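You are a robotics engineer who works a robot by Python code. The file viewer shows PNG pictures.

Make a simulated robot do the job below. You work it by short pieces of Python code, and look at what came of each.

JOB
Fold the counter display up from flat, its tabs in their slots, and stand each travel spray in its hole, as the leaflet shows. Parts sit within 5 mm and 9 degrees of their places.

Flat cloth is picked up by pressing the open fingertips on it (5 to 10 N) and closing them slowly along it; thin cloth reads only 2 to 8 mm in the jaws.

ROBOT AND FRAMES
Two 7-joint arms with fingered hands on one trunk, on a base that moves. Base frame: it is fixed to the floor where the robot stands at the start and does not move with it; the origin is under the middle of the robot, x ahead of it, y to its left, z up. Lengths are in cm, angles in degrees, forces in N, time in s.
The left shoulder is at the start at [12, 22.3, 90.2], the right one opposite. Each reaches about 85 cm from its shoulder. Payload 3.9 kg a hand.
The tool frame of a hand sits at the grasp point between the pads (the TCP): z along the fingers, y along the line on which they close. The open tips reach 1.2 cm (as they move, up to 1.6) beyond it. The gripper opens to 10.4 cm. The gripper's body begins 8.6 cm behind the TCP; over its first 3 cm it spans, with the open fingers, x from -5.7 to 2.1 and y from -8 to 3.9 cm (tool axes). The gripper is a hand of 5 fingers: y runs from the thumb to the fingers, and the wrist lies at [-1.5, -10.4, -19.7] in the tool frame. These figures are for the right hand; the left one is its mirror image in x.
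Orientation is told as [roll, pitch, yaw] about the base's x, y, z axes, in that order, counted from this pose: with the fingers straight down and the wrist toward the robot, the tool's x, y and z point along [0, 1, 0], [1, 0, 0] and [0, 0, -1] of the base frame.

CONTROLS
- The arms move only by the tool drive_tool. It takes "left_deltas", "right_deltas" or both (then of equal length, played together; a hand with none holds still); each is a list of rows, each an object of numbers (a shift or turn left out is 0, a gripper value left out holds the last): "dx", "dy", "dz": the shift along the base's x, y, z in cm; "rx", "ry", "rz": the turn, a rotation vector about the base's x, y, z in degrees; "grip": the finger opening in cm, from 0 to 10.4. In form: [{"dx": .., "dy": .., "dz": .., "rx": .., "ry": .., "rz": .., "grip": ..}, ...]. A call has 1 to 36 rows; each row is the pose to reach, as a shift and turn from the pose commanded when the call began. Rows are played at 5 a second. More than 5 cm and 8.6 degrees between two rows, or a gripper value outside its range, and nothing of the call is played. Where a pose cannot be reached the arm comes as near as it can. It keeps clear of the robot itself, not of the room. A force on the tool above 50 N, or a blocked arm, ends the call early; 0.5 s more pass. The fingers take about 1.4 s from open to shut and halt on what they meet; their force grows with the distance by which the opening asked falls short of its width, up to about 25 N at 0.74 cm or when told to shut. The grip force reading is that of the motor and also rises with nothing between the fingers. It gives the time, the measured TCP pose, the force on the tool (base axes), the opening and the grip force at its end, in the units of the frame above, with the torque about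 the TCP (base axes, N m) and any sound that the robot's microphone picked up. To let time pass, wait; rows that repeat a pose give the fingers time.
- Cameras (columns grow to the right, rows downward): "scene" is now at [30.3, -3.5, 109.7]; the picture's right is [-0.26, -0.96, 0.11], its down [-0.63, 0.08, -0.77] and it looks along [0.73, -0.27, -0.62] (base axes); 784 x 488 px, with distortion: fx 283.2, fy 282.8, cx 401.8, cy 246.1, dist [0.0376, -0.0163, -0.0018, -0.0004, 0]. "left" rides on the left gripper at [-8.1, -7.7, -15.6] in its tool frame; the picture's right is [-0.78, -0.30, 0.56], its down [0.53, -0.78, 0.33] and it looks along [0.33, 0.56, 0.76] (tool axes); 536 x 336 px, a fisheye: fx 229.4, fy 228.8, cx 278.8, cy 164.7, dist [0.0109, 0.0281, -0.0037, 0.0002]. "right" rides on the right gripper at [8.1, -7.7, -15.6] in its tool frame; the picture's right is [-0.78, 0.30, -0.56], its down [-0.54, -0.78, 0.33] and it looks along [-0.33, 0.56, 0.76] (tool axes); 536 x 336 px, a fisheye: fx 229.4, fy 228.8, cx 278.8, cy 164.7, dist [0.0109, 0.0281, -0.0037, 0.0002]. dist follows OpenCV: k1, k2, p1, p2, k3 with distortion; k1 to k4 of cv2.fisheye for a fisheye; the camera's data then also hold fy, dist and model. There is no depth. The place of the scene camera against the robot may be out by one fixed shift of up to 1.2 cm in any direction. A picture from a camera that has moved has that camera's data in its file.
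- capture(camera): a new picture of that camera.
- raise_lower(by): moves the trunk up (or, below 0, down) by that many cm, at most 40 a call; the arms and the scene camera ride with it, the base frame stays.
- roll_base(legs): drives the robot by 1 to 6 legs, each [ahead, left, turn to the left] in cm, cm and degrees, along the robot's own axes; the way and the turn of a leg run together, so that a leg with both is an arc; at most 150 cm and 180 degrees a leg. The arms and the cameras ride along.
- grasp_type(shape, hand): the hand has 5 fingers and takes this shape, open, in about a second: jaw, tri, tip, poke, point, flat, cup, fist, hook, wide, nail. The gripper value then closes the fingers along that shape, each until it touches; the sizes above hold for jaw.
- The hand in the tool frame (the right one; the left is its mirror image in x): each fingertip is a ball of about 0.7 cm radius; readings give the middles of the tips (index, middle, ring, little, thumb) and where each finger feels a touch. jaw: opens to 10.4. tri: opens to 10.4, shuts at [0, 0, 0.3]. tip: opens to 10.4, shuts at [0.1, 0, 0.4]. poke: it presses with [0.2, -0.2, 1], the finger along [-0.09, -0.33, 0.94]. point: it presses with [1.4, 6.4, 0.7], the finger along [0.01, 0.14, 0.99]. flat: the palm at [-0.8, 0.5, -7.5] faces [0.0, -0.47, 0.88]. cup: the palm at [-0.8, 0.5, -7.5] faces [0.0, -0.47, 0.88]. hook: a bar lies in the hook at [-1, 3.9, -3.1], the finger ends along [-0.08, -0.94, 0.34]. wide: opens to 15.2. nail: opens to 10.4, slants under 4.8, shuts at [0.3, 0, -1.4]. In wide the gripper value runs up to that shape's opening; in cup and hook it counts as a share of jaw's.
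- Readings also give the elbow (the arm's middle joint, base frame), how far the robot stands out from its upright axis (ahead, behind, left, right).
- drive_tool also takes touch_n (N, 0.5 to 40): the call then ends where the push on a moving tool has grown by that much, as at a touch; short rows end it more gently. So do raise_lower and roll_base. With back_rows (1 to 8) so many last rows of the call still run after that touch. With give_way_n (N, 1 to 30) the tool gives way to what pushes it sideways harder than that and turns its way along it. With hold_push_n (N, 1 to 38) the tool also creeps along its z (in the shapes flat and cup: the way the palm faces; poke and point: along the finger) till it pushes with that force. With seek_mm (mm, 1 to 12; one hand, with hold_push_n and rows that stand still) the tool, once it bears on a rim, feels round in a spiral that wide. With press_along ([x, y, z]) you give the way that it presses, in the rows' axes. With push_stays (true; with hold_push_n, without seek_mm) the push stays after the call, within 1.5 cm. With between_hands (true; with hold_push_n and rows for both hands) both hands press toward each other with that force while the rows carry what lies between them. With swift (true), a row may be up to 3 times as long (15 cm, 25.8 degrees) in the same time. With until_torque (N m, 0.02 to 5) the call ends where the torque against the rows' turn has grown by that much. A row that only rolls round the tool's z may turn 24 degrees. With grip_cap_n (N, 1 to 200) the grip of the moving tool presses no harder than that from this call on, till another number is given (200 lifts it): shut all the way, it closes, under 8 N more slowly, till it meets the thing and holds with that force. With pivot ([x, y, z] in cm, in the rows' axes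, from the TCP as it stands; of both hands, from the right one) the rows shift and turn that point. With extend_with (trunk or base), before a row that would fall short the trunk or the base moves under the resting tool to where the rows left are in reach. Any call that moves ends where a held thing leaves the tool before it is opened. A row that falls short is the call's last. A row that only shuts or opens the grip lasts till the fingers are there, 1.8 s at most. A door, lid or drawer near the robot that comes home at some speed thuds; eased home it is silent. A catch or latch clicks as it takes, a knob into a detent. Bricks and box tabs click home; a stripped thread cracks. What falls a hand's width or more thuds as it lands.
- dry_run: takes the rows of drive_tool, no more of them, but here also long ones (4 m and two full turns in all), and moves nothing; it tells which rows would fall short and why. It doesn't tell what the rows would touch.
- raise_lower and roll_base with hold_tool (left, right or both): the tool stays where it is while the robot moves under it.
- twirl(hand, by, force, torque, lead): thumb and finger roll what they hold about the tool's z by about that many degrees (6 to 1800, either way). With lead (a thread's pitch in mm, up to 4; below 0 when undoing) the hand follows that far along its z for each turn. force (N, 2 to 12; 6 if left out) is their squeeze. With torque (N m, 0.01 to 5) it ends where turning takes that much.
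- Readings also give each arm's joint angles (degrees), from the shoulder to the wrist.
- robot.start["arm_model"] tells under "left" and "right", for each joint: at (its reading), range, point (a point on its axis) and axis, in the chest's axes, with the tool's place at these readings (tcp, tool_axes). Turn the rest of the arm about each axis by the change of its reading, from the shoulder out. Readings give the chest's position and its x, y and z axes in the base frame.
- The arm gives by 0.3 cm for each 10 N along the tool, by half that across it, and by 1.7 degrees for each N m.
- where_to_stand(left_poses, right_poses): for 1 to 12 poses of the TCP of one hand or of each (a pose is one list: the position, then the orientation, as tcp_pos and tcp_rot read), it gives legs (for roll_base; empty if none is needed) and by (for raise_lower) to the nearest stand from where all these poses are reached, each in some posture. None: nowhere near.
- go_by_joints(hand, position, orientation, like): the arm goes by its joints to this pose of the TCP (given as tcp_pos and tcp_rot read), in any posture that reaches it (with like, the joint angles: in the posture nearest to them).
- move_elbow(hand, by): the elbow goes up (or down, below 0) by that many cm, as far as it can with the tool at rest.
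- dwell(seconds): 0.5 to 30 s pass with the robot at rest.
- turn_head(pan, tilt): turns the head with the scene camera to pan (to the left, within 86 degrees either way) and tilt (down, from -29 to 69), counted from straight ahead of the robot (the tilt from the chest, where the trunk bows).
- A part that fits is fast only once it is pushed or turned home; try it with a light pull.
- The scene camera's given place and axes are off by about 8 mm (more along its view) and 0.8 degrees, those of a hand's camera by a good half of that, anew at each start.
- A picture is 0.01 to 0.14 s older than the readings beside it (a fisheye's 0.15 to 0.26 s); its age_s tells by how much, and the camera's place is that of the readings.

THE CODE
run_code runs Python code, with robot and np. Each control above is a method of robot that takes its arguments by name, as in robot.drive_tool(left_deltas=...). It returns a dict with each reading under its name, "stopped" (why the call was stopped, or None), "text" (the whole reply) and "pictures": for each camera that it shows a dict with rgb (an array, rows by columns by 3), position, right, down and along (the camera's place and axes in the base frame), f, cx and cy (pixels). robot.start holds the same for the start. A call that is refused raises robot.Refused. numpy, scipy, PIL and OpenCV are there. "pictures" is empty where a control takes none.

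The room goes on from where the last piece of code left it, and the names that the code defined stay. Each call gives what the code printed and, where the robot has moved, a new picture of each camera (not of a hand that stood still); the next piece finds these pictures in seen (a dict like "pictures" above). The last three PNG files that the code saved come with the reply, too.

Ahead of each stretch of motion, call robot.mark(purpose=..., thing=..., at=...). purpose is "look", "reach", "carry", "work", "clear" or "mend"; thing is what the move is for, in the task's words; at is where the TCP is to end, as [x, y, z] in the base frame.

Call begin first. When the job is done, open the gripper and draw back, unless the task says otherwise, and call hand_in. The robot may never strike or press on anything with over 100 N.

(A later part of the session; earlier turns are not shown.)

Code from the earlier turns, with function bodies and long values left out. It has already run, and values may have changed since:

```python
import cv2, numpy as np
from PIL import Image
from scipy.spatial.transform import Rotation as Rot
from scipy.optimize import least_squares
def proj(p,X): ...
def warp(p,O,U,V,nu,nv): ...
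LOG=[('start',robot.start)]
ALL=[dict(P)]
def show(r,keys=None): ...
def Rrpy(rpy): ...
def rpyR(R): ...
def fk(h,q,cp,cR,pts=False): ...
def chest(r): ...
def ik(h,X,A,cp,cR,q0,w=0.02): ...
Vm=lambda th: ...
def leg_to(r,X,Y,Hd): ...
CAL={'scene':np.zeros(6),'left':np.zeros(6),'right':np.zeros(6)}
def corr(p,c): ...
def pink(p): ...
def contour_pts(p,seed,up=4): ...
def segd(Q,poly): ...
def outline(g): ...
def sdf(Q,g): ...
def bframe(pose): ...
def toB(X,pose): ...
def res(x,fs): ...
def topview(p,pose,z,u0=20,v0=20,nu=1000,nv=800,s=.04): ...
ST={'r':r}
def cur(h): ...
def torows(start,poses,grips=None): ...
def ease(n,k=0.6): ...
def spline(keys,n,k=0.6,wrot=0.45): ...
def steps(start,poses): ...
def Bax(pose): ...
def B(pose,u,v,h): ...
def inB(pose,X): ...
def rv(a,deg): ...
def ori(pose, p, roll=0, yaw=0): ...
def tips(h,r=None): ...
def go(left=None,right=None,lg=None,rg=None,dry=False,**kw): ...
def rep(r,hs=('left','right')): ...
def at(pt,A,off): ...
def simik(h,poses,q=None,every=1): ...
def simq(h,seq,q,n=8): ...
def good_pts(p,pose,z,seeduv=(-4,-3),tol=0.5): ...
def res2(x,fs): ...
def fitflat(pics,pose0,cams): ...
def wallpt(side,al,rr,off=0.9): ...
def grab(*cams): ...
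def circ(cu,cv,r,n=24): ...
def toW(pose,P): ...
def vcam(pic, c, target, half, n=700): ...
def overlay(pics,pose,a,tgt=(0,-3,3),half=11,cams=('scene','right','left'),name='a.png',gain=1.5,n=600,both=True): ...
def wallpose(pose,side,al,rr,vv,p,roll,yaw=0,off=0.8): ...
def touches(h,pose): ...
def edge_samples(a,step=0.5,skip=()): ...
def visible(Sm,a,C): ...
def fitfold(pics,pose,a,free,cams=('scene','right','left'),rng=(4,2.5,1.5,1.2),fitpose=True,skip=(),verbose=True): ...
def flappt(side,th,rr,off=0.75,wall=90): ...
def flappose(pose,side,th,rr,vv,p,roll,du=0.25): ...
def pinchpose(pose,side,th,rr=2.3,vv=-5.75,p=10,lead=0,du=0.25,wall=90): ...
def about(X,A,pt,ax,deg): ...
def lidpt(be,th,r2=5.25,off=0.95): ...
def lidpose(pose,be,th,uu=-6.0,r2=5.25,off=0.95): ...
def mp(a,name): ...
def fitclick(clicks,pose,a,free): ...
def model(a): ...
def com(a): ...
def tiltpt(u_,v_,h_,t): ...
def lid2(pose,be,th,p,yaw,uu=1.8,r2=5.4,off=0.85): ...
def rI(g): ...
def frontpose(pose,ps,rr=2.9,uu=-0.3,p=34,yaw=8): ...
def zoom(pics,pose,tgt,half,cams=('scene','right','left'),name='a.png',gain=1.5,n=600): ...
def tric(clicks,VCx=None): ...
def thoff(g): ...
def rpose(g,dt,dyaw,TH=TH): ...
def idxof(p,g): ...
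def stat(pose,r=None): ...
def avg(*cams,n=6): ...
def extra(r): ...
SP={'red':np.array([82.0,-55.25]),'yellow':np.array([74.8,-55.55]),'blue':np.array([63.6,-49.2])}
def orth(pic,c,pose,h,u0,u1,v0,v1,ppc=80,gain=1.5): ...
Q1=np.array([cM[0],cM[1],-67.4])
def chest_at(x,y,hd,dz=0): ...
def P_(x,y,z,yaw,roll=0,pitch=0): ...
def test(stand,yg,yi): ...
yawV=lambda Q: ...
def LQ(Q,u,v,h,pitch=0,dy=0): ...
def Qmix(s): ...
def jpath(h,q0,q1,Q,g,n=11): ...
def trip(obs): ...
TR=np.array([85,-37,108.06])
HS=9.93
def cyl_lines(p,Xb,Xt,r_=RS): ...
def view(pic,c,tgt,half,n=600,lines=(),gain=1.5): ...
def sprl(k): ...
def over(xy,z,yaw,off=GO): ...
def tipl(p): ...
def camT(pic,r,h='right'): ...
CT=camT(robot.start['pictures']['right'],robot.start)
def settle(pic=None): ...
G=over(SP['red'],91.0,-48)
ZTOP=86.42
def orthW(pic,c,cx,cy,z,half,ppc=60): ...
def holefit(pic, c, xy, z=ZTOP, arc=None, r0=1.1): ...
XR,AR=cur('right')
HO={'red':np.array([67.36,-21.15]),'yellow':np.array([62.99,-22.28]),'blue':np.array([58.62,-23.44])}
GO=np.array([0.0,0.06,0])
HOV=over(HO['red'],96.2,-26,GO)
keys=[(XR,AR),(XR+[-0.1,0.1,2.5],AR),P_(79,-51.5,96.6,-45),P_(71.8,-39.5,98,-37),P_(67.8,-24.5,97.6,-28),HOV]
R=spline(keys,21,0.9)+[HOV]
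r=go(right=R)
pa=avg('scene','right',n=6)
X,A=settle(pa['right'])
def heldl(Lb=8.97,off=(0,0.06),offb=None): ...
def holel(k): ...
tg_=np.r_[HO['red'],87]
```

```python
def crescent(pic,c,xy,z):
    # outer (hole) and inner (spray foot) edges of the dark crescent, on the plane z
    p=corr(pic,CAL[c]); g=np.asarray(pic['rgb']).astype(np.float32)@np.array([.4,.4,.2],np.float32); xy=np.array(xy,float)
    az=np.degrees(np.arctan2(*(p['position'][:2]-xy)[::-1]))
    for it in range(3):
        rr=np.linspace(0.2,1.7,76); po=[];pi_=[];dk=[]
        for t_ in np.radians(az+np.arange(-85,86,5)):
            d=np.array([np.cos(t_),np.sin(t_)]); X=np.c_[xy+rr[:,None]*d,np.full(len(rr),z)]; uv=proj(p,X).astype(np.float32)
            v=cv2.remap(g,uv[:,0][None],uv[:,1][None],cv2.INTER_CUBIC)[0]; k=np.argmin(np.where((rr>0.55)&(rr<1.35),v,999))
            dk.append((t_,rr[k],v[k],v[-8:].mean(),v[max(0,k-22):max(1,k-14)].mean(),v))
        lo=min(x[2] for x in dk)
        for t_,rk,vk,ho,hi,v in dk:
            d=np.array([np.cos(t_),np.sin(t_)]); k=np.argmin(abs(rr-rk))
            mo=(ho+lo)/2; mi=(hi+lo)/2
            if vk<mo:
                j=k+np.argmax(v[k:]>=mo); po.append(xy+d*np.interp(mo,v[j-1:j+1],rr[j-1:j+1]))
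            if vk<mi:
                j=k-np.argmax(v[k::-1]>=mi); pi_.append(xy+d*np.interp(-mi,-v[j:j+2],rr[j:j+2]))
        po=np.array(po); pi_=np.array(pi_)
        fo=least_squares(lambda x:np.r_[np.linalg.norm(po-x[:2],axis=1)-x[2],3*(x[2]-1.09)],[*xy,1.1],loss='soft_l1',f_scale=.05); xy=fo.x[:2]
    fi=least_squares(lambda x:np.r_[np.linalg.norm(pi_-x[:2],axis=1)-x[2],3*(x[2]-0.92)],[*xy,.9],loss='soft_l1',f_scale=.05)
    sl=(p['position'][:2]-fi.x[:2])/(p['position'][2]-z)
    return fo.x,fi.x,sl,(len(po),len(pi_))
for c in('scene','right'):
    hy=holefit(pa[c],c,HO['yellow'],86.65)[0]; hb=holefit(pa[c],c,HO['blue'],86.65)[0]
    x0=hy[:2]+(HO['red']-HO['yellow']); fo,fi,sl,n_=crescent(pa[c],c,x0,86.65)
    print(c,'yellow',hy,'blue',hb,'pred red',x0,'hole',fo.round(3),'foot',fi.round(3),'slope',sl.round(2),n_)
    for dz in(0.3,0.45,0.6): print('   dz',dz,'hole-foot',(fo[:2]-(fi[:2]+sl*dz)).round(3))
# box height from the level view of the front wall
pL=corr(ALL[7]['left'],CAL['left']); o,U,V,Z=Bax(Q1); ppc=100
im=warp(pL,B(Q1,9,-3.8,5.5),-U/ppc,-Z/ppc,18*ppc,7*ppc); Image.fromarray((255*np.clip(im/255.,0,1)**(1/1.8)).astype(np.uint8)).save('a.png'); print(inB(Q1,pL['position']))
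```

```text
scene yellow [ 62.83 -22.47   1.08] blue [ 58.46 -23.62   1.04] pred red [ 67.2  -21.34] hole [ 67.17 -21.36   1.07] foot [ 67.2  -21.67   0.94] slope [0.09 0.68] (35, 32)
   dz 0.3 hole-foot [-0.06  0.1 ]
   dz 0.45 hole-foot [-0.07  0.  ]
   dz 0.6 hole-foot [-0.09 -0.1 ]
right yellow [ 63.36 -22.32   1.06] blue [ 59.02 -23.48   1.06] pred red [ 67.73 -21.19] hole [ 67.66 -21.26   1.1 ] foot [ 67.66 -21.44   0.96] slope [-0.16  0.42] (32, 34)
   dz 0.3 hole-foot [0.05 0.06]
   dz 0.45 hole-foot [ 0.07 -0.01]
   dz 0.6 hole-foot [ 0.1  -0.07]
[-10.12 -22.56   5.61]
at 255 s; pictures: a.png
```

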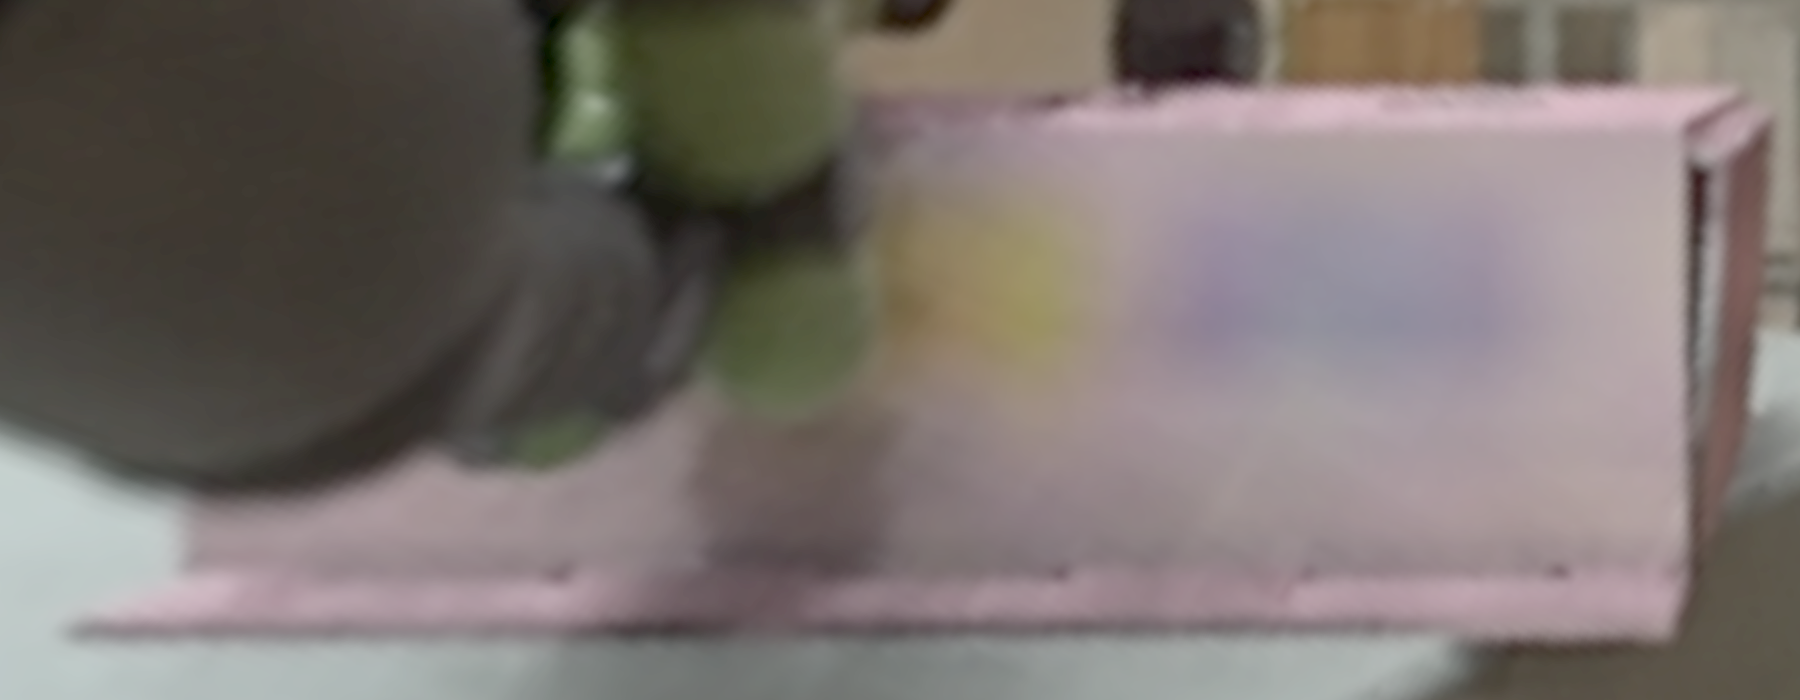

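```python
ZTOP=86.65
dzs=[0.25,0.55,0.95,1.5,2.2,2.95,3.65,4.25,4.65,4.85,4.97]
r=robot.drive_tool(right_deltas=[{'dz':-d_,'dy':0.01} for d_ in dzs],touch_n=3); ST['r']=r; LOG.append(('drive',r)); rep(r,('right',))
pa=avg('scene','right',n=4); X,A=settle(pa['right']); print(X,rpyR(A))
Image.fromarray(np.hstack([view(pa[c],c,np.r_[HO['yellow']+[2,0.5],87.5],8,900) for c in('scene','right')])).save('a.png')
for c in('scene','right'): print(c,holefit(pa[c],c,HO['yellow'],86.65)[0],holefit(pa[c],c,HO['blue'],86.65)[0])
```

```text
t 257.9 stopped: None
>> right joints allow a turn about the tool's z of: [20.0, -210.0]
  right_tcp_pos [67.34, -21.06, 91.33]
  right_tcp_rot [-0.2, -0.2, -25.9]
  right_ft_force [0.6, 0.0, 1.1]
  right_moment [0.03, -0.02, -0.05]
  right_width 1.31
  right_grip_force 5.6
  right_shape tri
  right_fingertips [[0.8, 1.41, 0.39], [-0.83, 1.43, 0.41], [-2.52, -0.36, -6.49], [-3.75, -0.6, -6.98], [0.0, -1.49, 0.27]]
  right_touch [[0.55, 1.06, 0.41], [-0.61, 0.96, 0.49], None, None, [0.0, -0.79, 0.36]]
  right_joint angles [79.8, 83.7, -82.6, 138.6, 68.3, -52.5, 26.7]
  right_elbow [27.24, -13.34, 112.59]
[ 67.27 -21.11  91.25] [ -0.02  -0.28 -25.81]
scene [ 62.81 -22.45   1.07] [ 58.46 -23.57   1.02]
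right [ 63.16 -22.32   1.09] [ 58.8  -23.44   1.06]
at 258 s; pictures: scene, right, a.png
```

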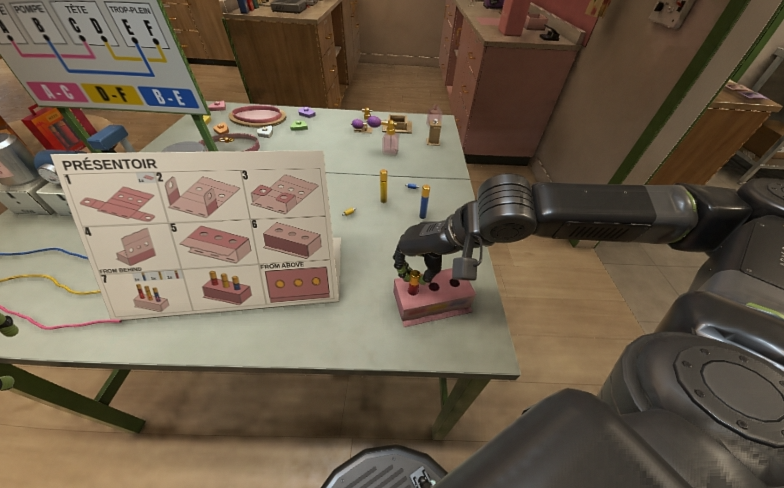

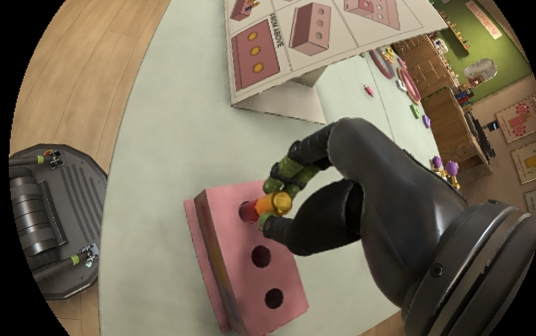

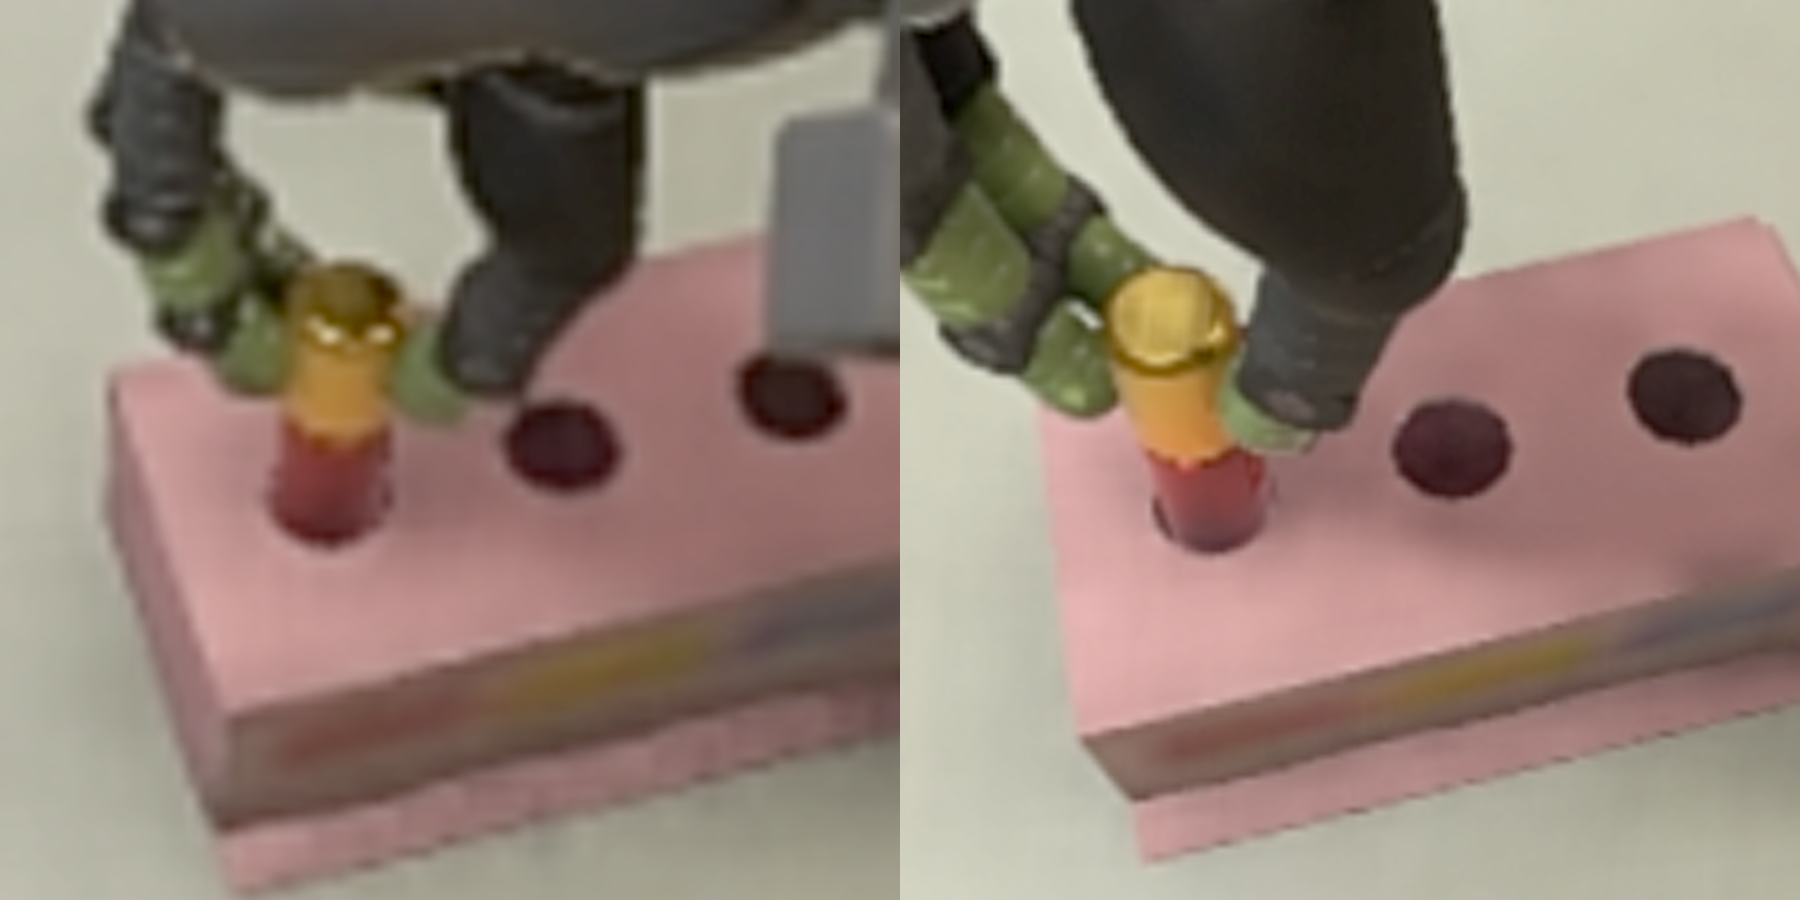

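```python
XR,AR=cur('right'); GO=np.array([0.0,0.06,0])
SP['yellow']=np.array([74.72,-55.7]); G=over(SP['yellow'],91.0,-48,GO)
R1=[(XR-[0,0,0.05],AR)]*3+spline([(XR,AR),(XR+[0,0,3.3],AR)],4,0.3)
robot.mark(purpose='clear',thing='red travel spray',at=[float(x) for x in R1[-1][0]])
r=go(right=R1[:3],rg=[2.6,3.6,3.8]); print(r['right_fingertips'],r['right_width'],r['stopped'])
XR,AR=settle()
keys=[(XR,AR),(XR+[0,0,2.2],AR),(XR+[0.5,-2.2,4.3],rv([0,0,1],-1.5)@AR),P_(71,-39,96.3,-38),(G[0]+[-0.5,2.2,4.3],rv([0,0,1],1.5)@G[1]),(G[0]+[0,0,2.3],G[1]),G]
R=spline(keys,22,0.95)+[G]; print(steps((XR,AR),R))
d=go(right=R,dry=True)
if 'every row is in reach' in d['text'] and r['right_width']>3.0:
    robot.mark(purpose='reach',thing='yellow travel spray',at=[float(x) for x in G[0]])
    r=go(right=R,rg=[3.8]*len(R)); rep(r,('right',))
pa=avg('scene','right',n=4); X,A=settle(pa['right']); print(X,G[0])
Image.fromarray(np.hstack([view(pa[c],c,np.r_[SP['yellow'],89.5],5.5,900,lambda p:sprl('yellow')(p)+tipl(p)) for c in('scene','right')])).save('a.png')
```

```text
[[0.84, 2.6, 0.46], [-0.86, 2.6, 0.43], [-2.44, -0.7, -5.55], [-3.69, -0.83, -6.15], [-0.06, -2.66, 0.29]] 3.55 None
(np.float64(2.880981148970605), np.float64(1.8544845406368422))
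every row is in reach
right fingertips at the last pose, as now bent (base frame): [[77.1, -56.9, 90.6], [75.9, -58.0, 90.6], [72.4, -56.7, 96.7], [71.5, -57.5, 97.3], [73.0, -53.6, 90.8]]
t 265.3 stopped: None
>> right joints allow a turn about the tool's z of: [90.0, -30.0]
  right_tcp_pos [74.73, -55.62, 91.18]
  right_tcp_rot [-0.2, 0.2, -47.9]
  right_ft_force [0.1, -1.1, -0.3]
  right_moment [-0.01, -0.01, 0.01]
  right_width 3.58
  right_grip_force 0.1
  right_shape tri
  right_fingertips [[0.84, 2.6, 0.46], [-0.86, 2.6, 0.43], [-2.44, -0.7, -5.55], [-3.69, -0.83, -6.15], [-0.06, -2.66, 0.29]]
  right_joint angles [85.8, 41.1, -78.9, 52.9, 82.0, -54.0, -0.9]
  right_elbow [48.24, -24.44, 110.84]
[ 74.67 -55.75  91.01] [ 74.68 -55.66  91.  ]
at 265 s; pictures: scene, right, a.png
```

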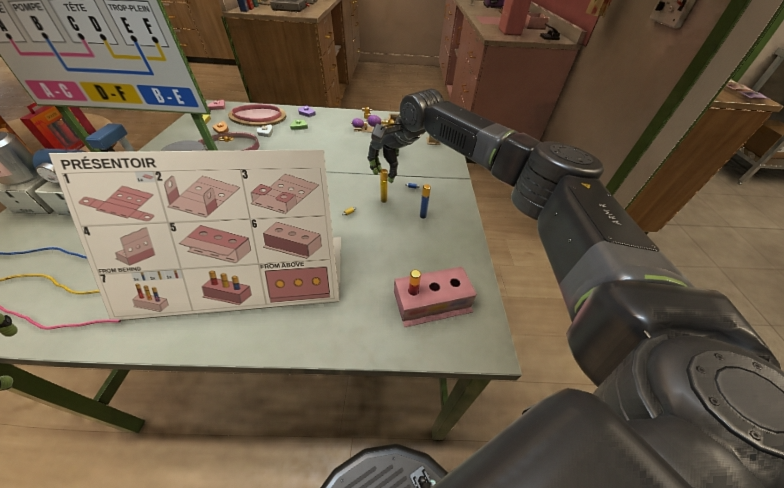

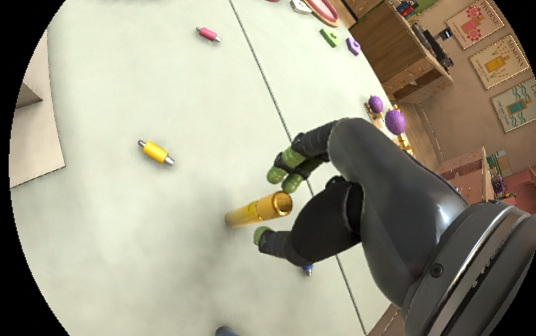

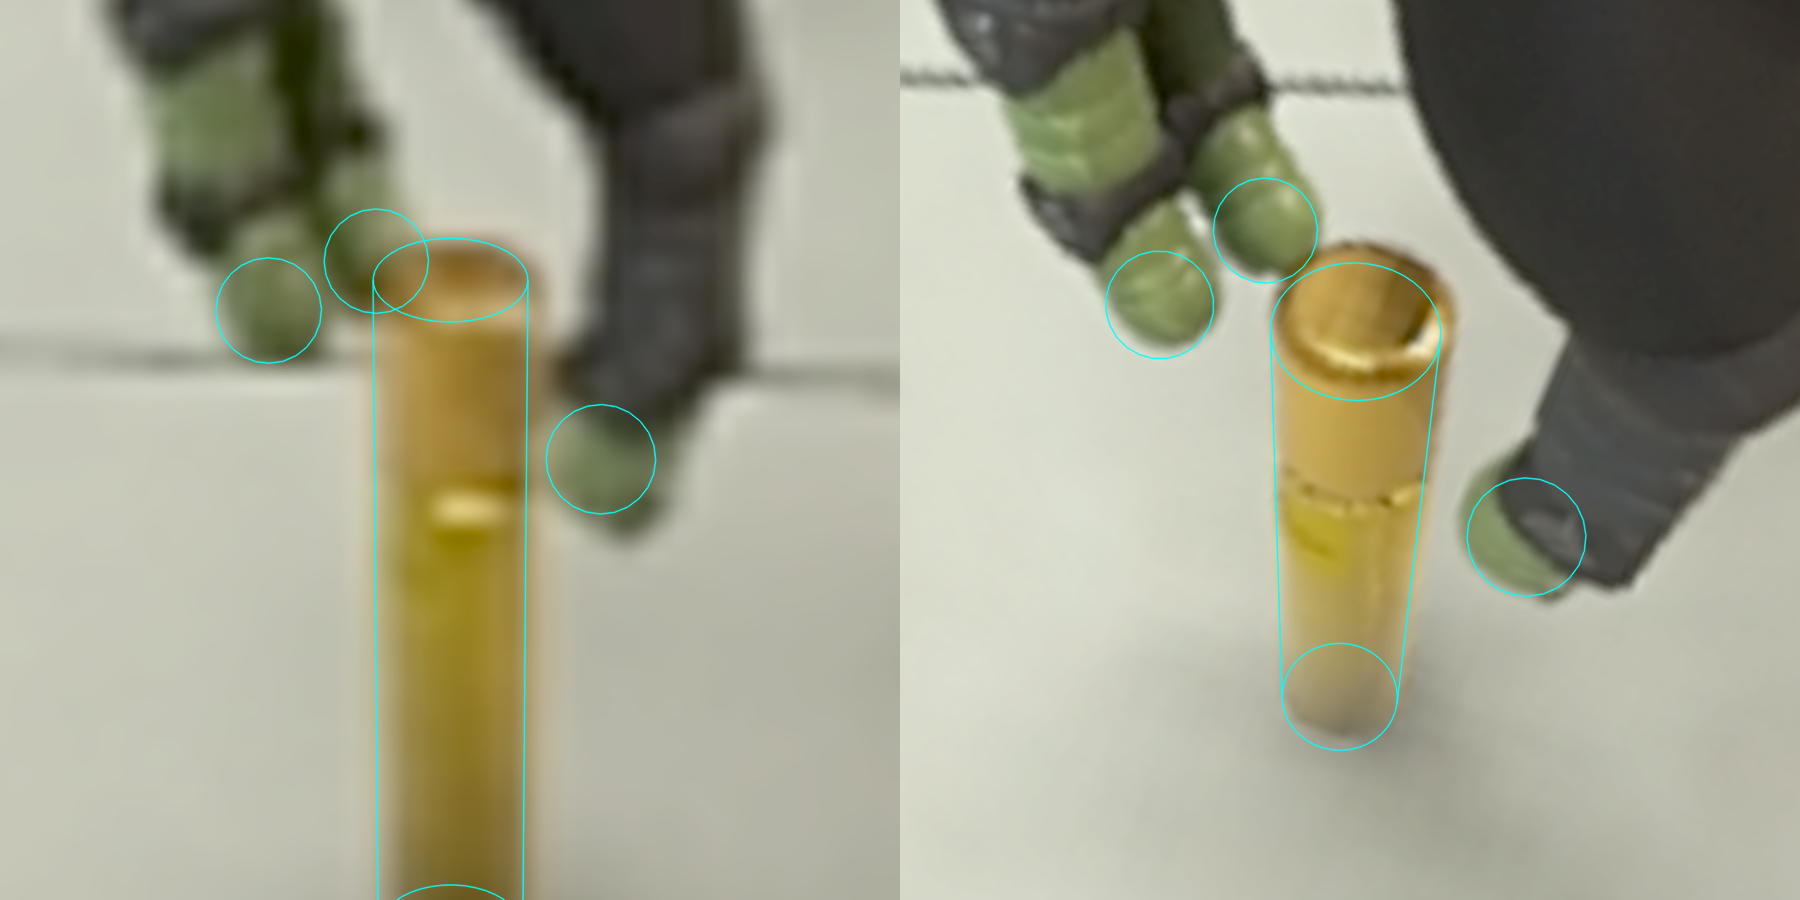

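```python
XR,AR=cur('right'); G=(XR+[-0.03,0,0],AR)
r=go(right=[G]*7,rg=[3.2,2.7,2.2,1.7,1.0,0.5,0.5],grip_cap_n=6); print(r['right_fingertips'],r['right_touch'],r['right_tcp_pos'])
pg=avg('right','scene',n=3); XR,AR=settle(pg['right']); zg=(XR[2]+r['right_tcp_pos'][2])/2; print('grasp z',zg)
HO={'red':np.array([67.34,-21.09]),'yellow':np.array([62.98,-22.22]),'blue':np.array([58.62,-23.37])}
HOV=over(HO['yellow'],zg+5.2,-32,GO)
keys=[(XR,AR),(XR+[-0.1,0.1,2.5],AR),P_(73.3,-51.5,96.4,-46),P_(68.5,-39.5,97.8,-40),P_(63.8,-25.6,97.5,-33),HOV]
R=spline(keys,20,0.9)+[HOV]
d=go(right=R+[over(HO['yellow'],91.1,-32)],dry=True)
if 'every row is in reach' in d['text'] and sum(t is not None for t in r['right_touch'])>=3:
    robot.mark(purpose='carry',thing='yellow travel spray',at=[float(HO['yellow'][0]),float(HO['yellow'][1]),91.2])
    r=go(right=R); rep(r,('right',))
pa=avg('scene','right',n=6); X,A=settle(pa['right']); print(X,rpyR(A))
tg_=np.r_[HO['yellow'],87]
Image.fromarray(np.hstack([view(pa[c],c,tg_,4.5,900) for c in('scene','right')])).save('a.png')
```

```text
[[0.98, 1.48, 0.38], [-0.85, 1.52, 0.39], [-2.56, -0.55, -6.29], [-3.68, -0.62, -6.92], [0.06, -1.4, 0.25]] [[0.62, 1.02, 0.36], [-0.54, 1.04, 0.42], None, None, [-0.02, -0.79, 0.32]] [74.67, -55.6, 91.09]
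grasp z 91.07601911861087
every row is in reach
right fingertips at the last pose, as now bent (base frame): [[64.7, -22.2, 90.7], [63.8, -23.6, 90.7], [61.1, -23.9, 97.4], [60.5, -25.0, 98.0], [61.8, -21.4, 90.8]]
t 273.2 stopped: None
>> right joints allow a turn about the tool's z of: [10.0, -210.0]
  right_tcp_pos [63.05, -22.27, 96.15]
  right_tcp_rot [0.1, -0.1, -32.2]
  right_ft_force [-1.1, 0.0, 1.1]
  right_moment [0.01, 0.0, 0.04]
  right_width 1.46
  right_grip_force 6.5
  right_shape tri
  right_fingertips [[0.98, 1.48, 0.38], [-0.78, 1.43, 0.33], [-2.58, -0.47, -6.49], [-3.64, -0.58, -6.98], [0.06, -1.4, 0.25]]
  right_touch [[0.76, 1.0, 0.38], [-0.56, 1.02, 0.36], None, None, [-0.05, -0.84, 0.38]]
  right_joint angles [82.2, 92.7, -73.9, 139.4, 80.2, -57.6, 22.7]
  right_elbow [24.2, -9.27, 114.52]
[ 62.95 -22.22  96.07] [  0.06  -0.16 -32.15]
at 273 s; pictures: scene, right, a.png
```

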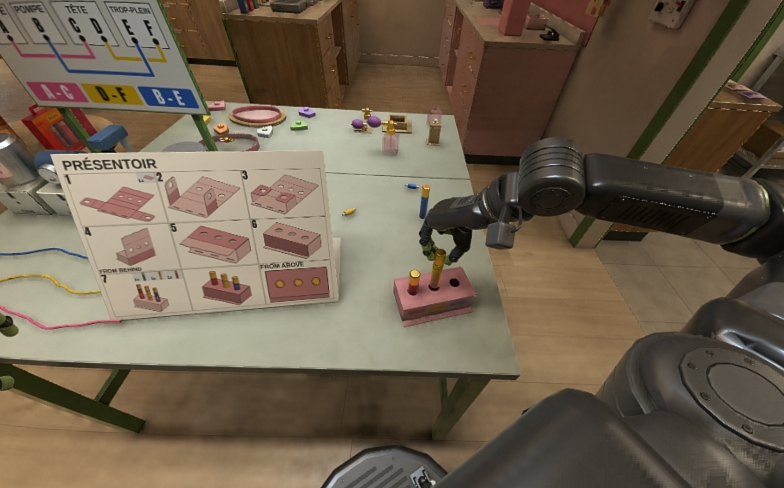

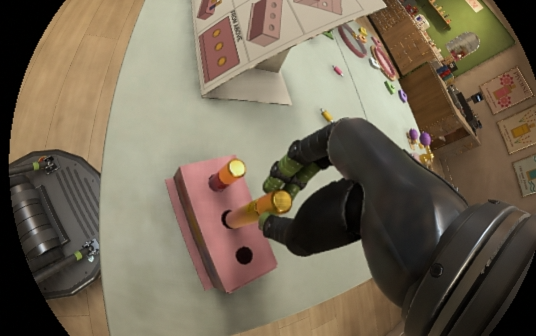

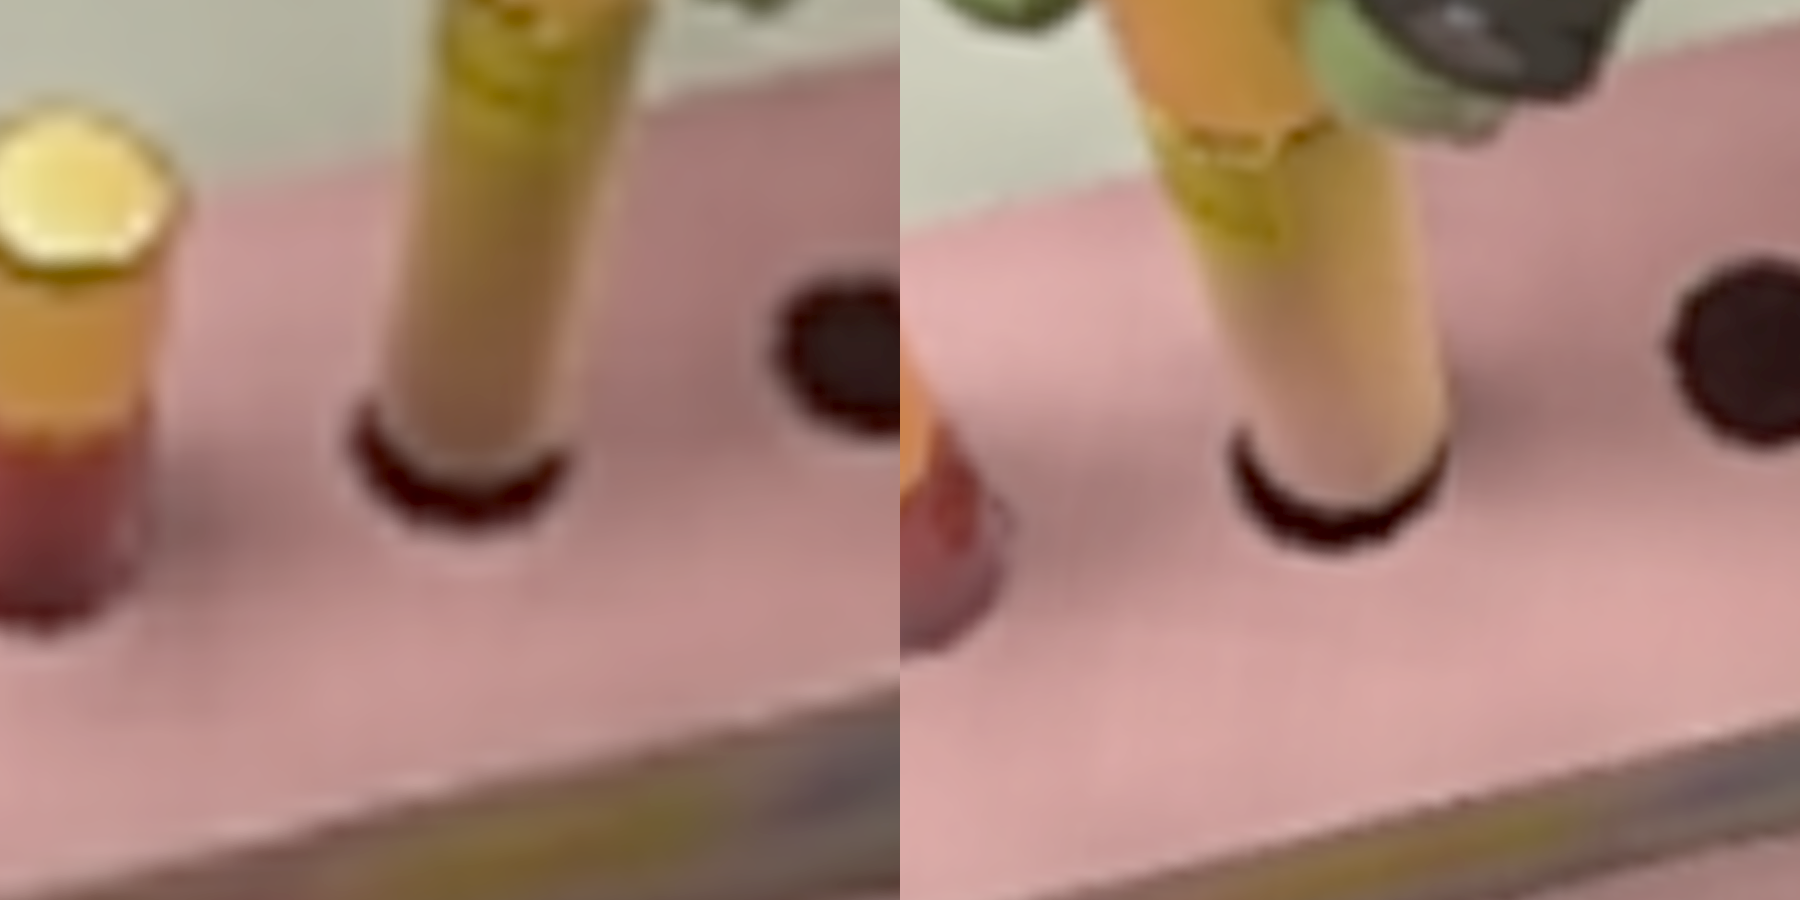

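```python
for c in('scene','right'):
    hb=holefit(pa[c],c,HO['blue'],86.65)[0]; x0=hb[:2]+(HO['yellow']-HO['blue']); fo,fi,sl,n_=crescent(pa[c],c,x0,86.65)
    print(c,'blue',hb,'pred',x0,'hole',fo.round(3),'foot',fi.round(3),'slope',sl.round(2),n_)
    for dz in(0.3,0.45,0.6): print('   dz',dz,'hole-foot',(fo[:2]-(fi[:2]+sl*dz)).round(3))
print((X[2]+r['right_tcp_pos'][2])/2-zg-4.6)
```

```text
scene blue [ 58.46 -23.62   1.04] pred [ 62.82 -22.47] hole [ 62.81 -22.53   1.09] foot [ 62.71 -22.94   0.92] slope [0.18 0.7 ] (35, 35)
   dz 0.3 hole-foot [0.04 0.2 ]
   dz 0.45 hole-foot [0.02 0.09]
   dz 0.6 hole-foot [-0.01 -0.01]
right blue [ 58.77 -23.44   1.05] pred [ 63.13 -22.29] hole [ 63.15 -22.34   1.09] foot [ 63.06 -22.64   0.93] slope [-0.1   0.43] (33, 34)
   dz 0.3 hole-foot [0.12 0.17]
   dz 0.45 hole-foot [0.13 0.11]
   dz 0.6 hole-foot [0.15 0.04]
0.4345464062901474
at 273 s; pictures: none, as the robot has not moved
```

```python
dzs=[0.1,0.3,0.6,1.0,1.55,2.25,3.0,3.7,4.3,4.7,4.95,5.08]
r=robot.drive_tool(right_deltas=[{'dz':-d_,'dx':0.08,'dy':0.10} for d_ in dzs],touch_n=3); ST['r']=r; LOG.append(('drive',r)); rep(r,('right',))
pa=avg('scene','right',n=4); X,A=settle(pa['right']); print(X,rpyR(A))
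Image.fromarray(np.hstack([view(pa[c],c,np.r_[HO['yellow'],87.5],8,900) for c in('scene','right')])).save('a.png')
for c in('scene','right'): print(c,holefit(pa[c],c,HO['blue'],86.65)[0])
```

```text
t 276.4 stopped: None
>> right joints allow a turn about the tool's z of: [10.0, -210.0]
  right_tcp_pos [63.11, -22.18, 91.27]
  right_tcp_rot [0.1, -0.1, -32.2]
  right_ft_force [0.3, -0.7, -0.6]
  right_moment [0.0, 0.0, -0.01]
  right_width 1.47
  right_grip_force 6.2
  right_shape tri
  right_fingertips [[0.98, 1.48, 0.38], [-0.85, 1.45, 0.42], [-2.54, -0.42, -6.56], [-3.64, -0.58, -6.98], [0.03, -1.39, 0.34]]
  right_touch [[0.66, 0.94, 0.37], [-0.59, 0.97, 0.39], None, None, [0.0, -0.84, 0.32]]
  right_joint angles [75.5, 92.4, -79.4, 139.3, 69.4, -49.9, 25.7]
  right_elbow [24.67, -9.37, 113.99]
[ 63.1  -22.25  91.34] [  0.14  -0.16 -32.11]
scene [ 58.44 -23.6    1.03]
right [ 58.8  -23.54   1.08]
at 276 s; pictures: scene, right, a.png
```

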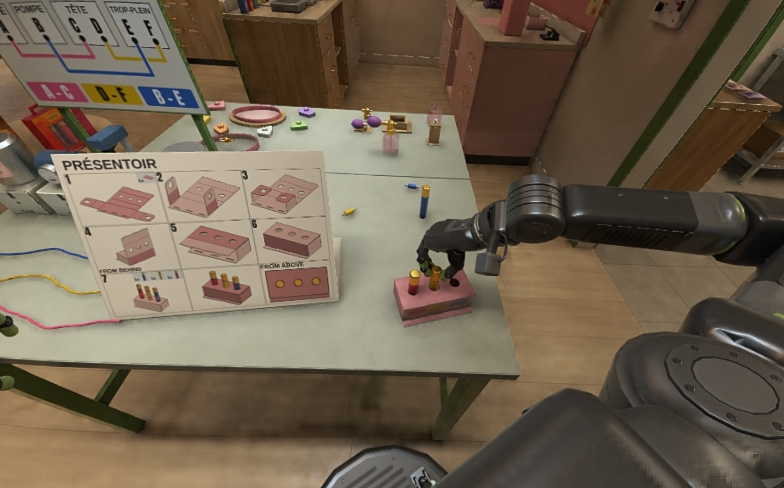

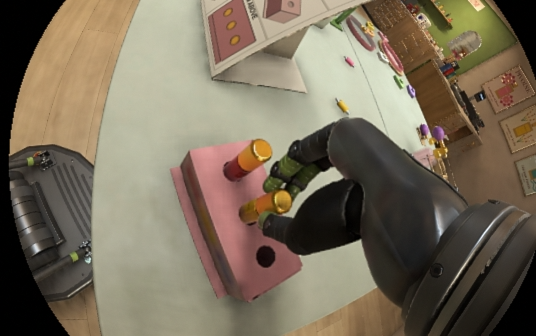

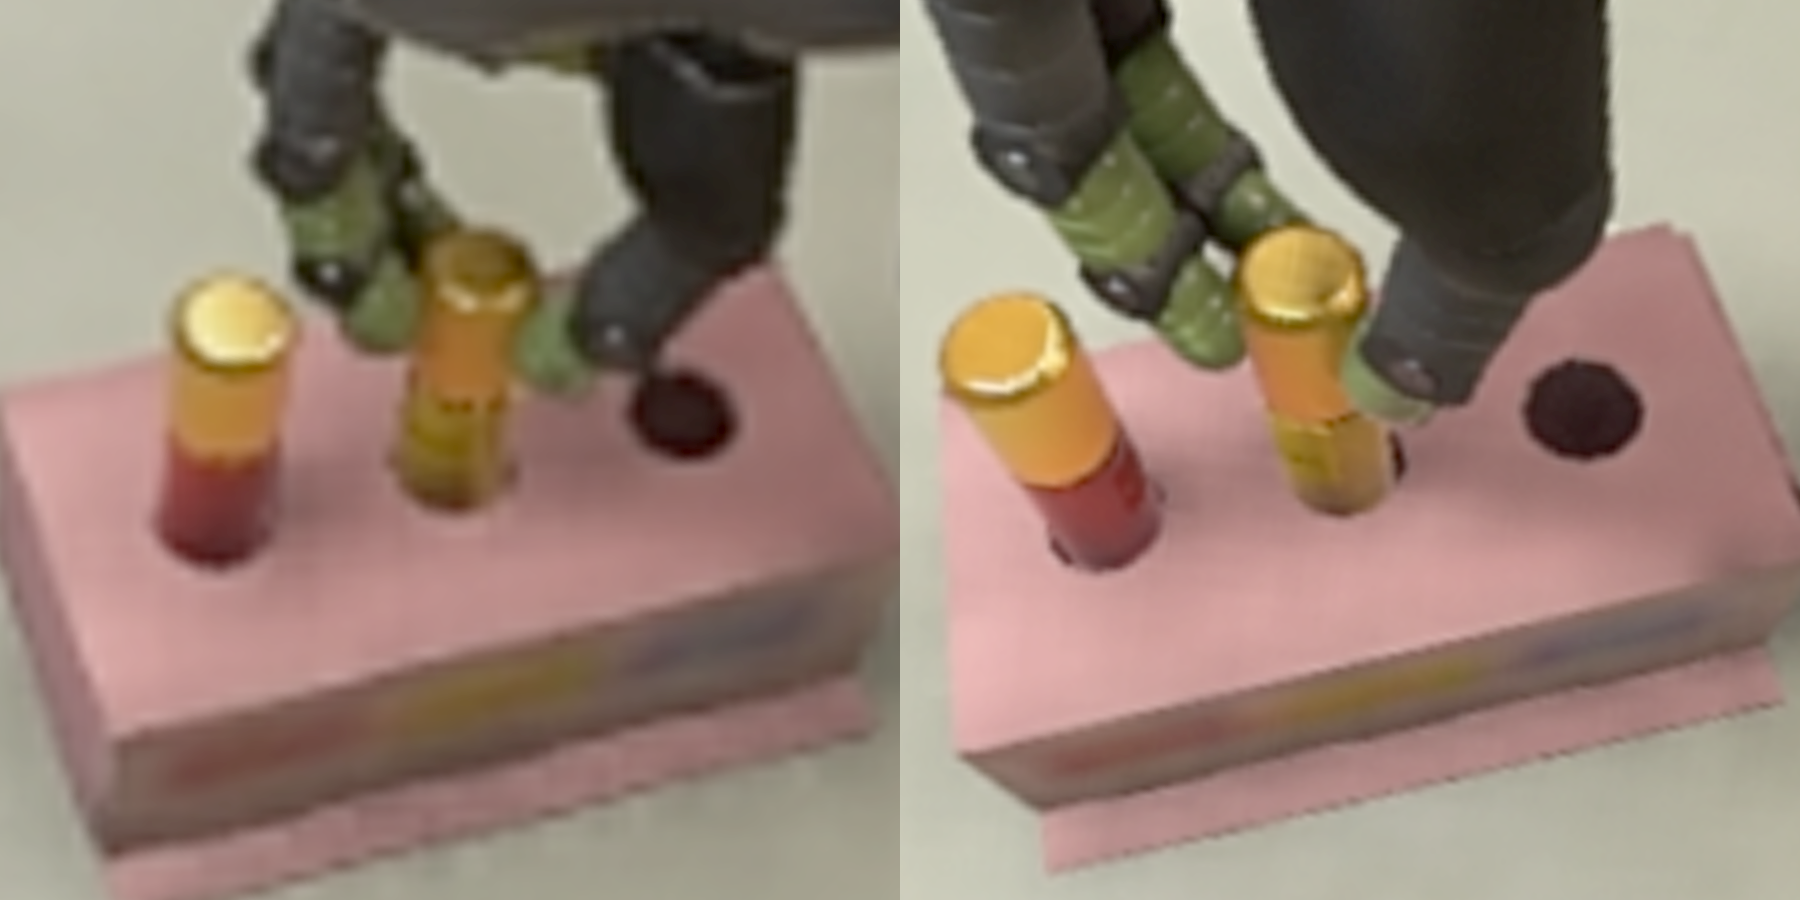

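```python
XR,AR=cur('right')
SP['blue']=np.array([63.52,-49.33]); G=over(SP['blue'],91.0,-42,GO)
robot.mark(purpose='clear',thing='yellow travel spray',at=[float(x) for x in XR+[0,0,3]])
r=go(right=[(XR-[0,0,0.12],AR)]*4,rg=[0.5,2.4,3.4,3.6]); print(r['right_fingertips'],r['right_width'],r['stopped'])
XR,AR=settle()
keys=[(XR,AR),(XR+[0,0,2.2],AR),(XR+[0,-2.0,4.2],rv([0,0,1],-1)@AR),P_(63.3,-36,96.0,-37),(G[0]+[0,2.0,4.3],rv([0,0,1],1)@G[1]),(G[0]+[0,0,2.3],G[1]),G]
R=spline(keys,20,0.95)+[G]; print(steps((XR,AR),R))
d=go(right=R,dry=True)
if 'every row is in reach' in d['text'] and r['right_width']>2.9:
    robot.mark(purpose='reach',thing='blue travel spray',at=[float(x) for x in G[0]])
    r=go(right=R,rg=[3.6]*len(R)); rep(r,('right',))
pa=avg('scene','right',n=4); X,A=settle(pa['right']); print(X,G[0])
Image.fromarray(np.hstack([view(pa[c],c,np.r_[SP['blue'],89.5],5.5,900,lambda p:sprl('blue')(p)+tipl(p)) for c in('scene','right')])).save('a.png')
```

```text
[[0.92, 2.49, 0.44], [-0.88, 2.52, 0.43], [-2.52, -0.69, -5.58], [-3.6, -0.77, -6.21], [0.06, -2.57, 0.29]] 3.57 None
(np.float64(2.54891835329353), np.float64(0.8596539768629354))
every row is in reach
right fingertips at the last pose, as now bent (base frame): [[66.1, -50.2, 90.6], [64.9, -51.5, 90.6], [61.5, -50.6, 96.6], [60.7, -51.4, 97.2], [61.8, -47.5, 90.7]]
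t 283.9 stopped: None
>> right joints allow a turn about the tool's z of: [160.0, -70.0]
  right_tcp_pos [63.66, -49.22, 91.11]
  right_tcp_rot [0.1, 0.3, -42.1]
  right_ft_force [0.9, 0.1, -0.1]
  right_moment [-0.01, -0.01, 0.07]
  right_width 3.58
  right_grip_force 0.3
  right_shape tri
  right_fingertips [[0.92, 2.49, 0.44], [-0.88, 2.52, 0.43], [-2.52, -0.69, -5.58], [-3.6, -0.77, -6.21], [-0.01, -2.68, 0.31]]
  right_joint angles [81.5, 64.9, -78.4, 79.4, 87.9, -53.0, -4.9]
  right_elbow [35.43, -19.93, 111.23]
[ 63.52 -49.15  91.07] [ 63.48 -49.29  91.  ]
at 284 s; pictures: scene, right, a.png
```

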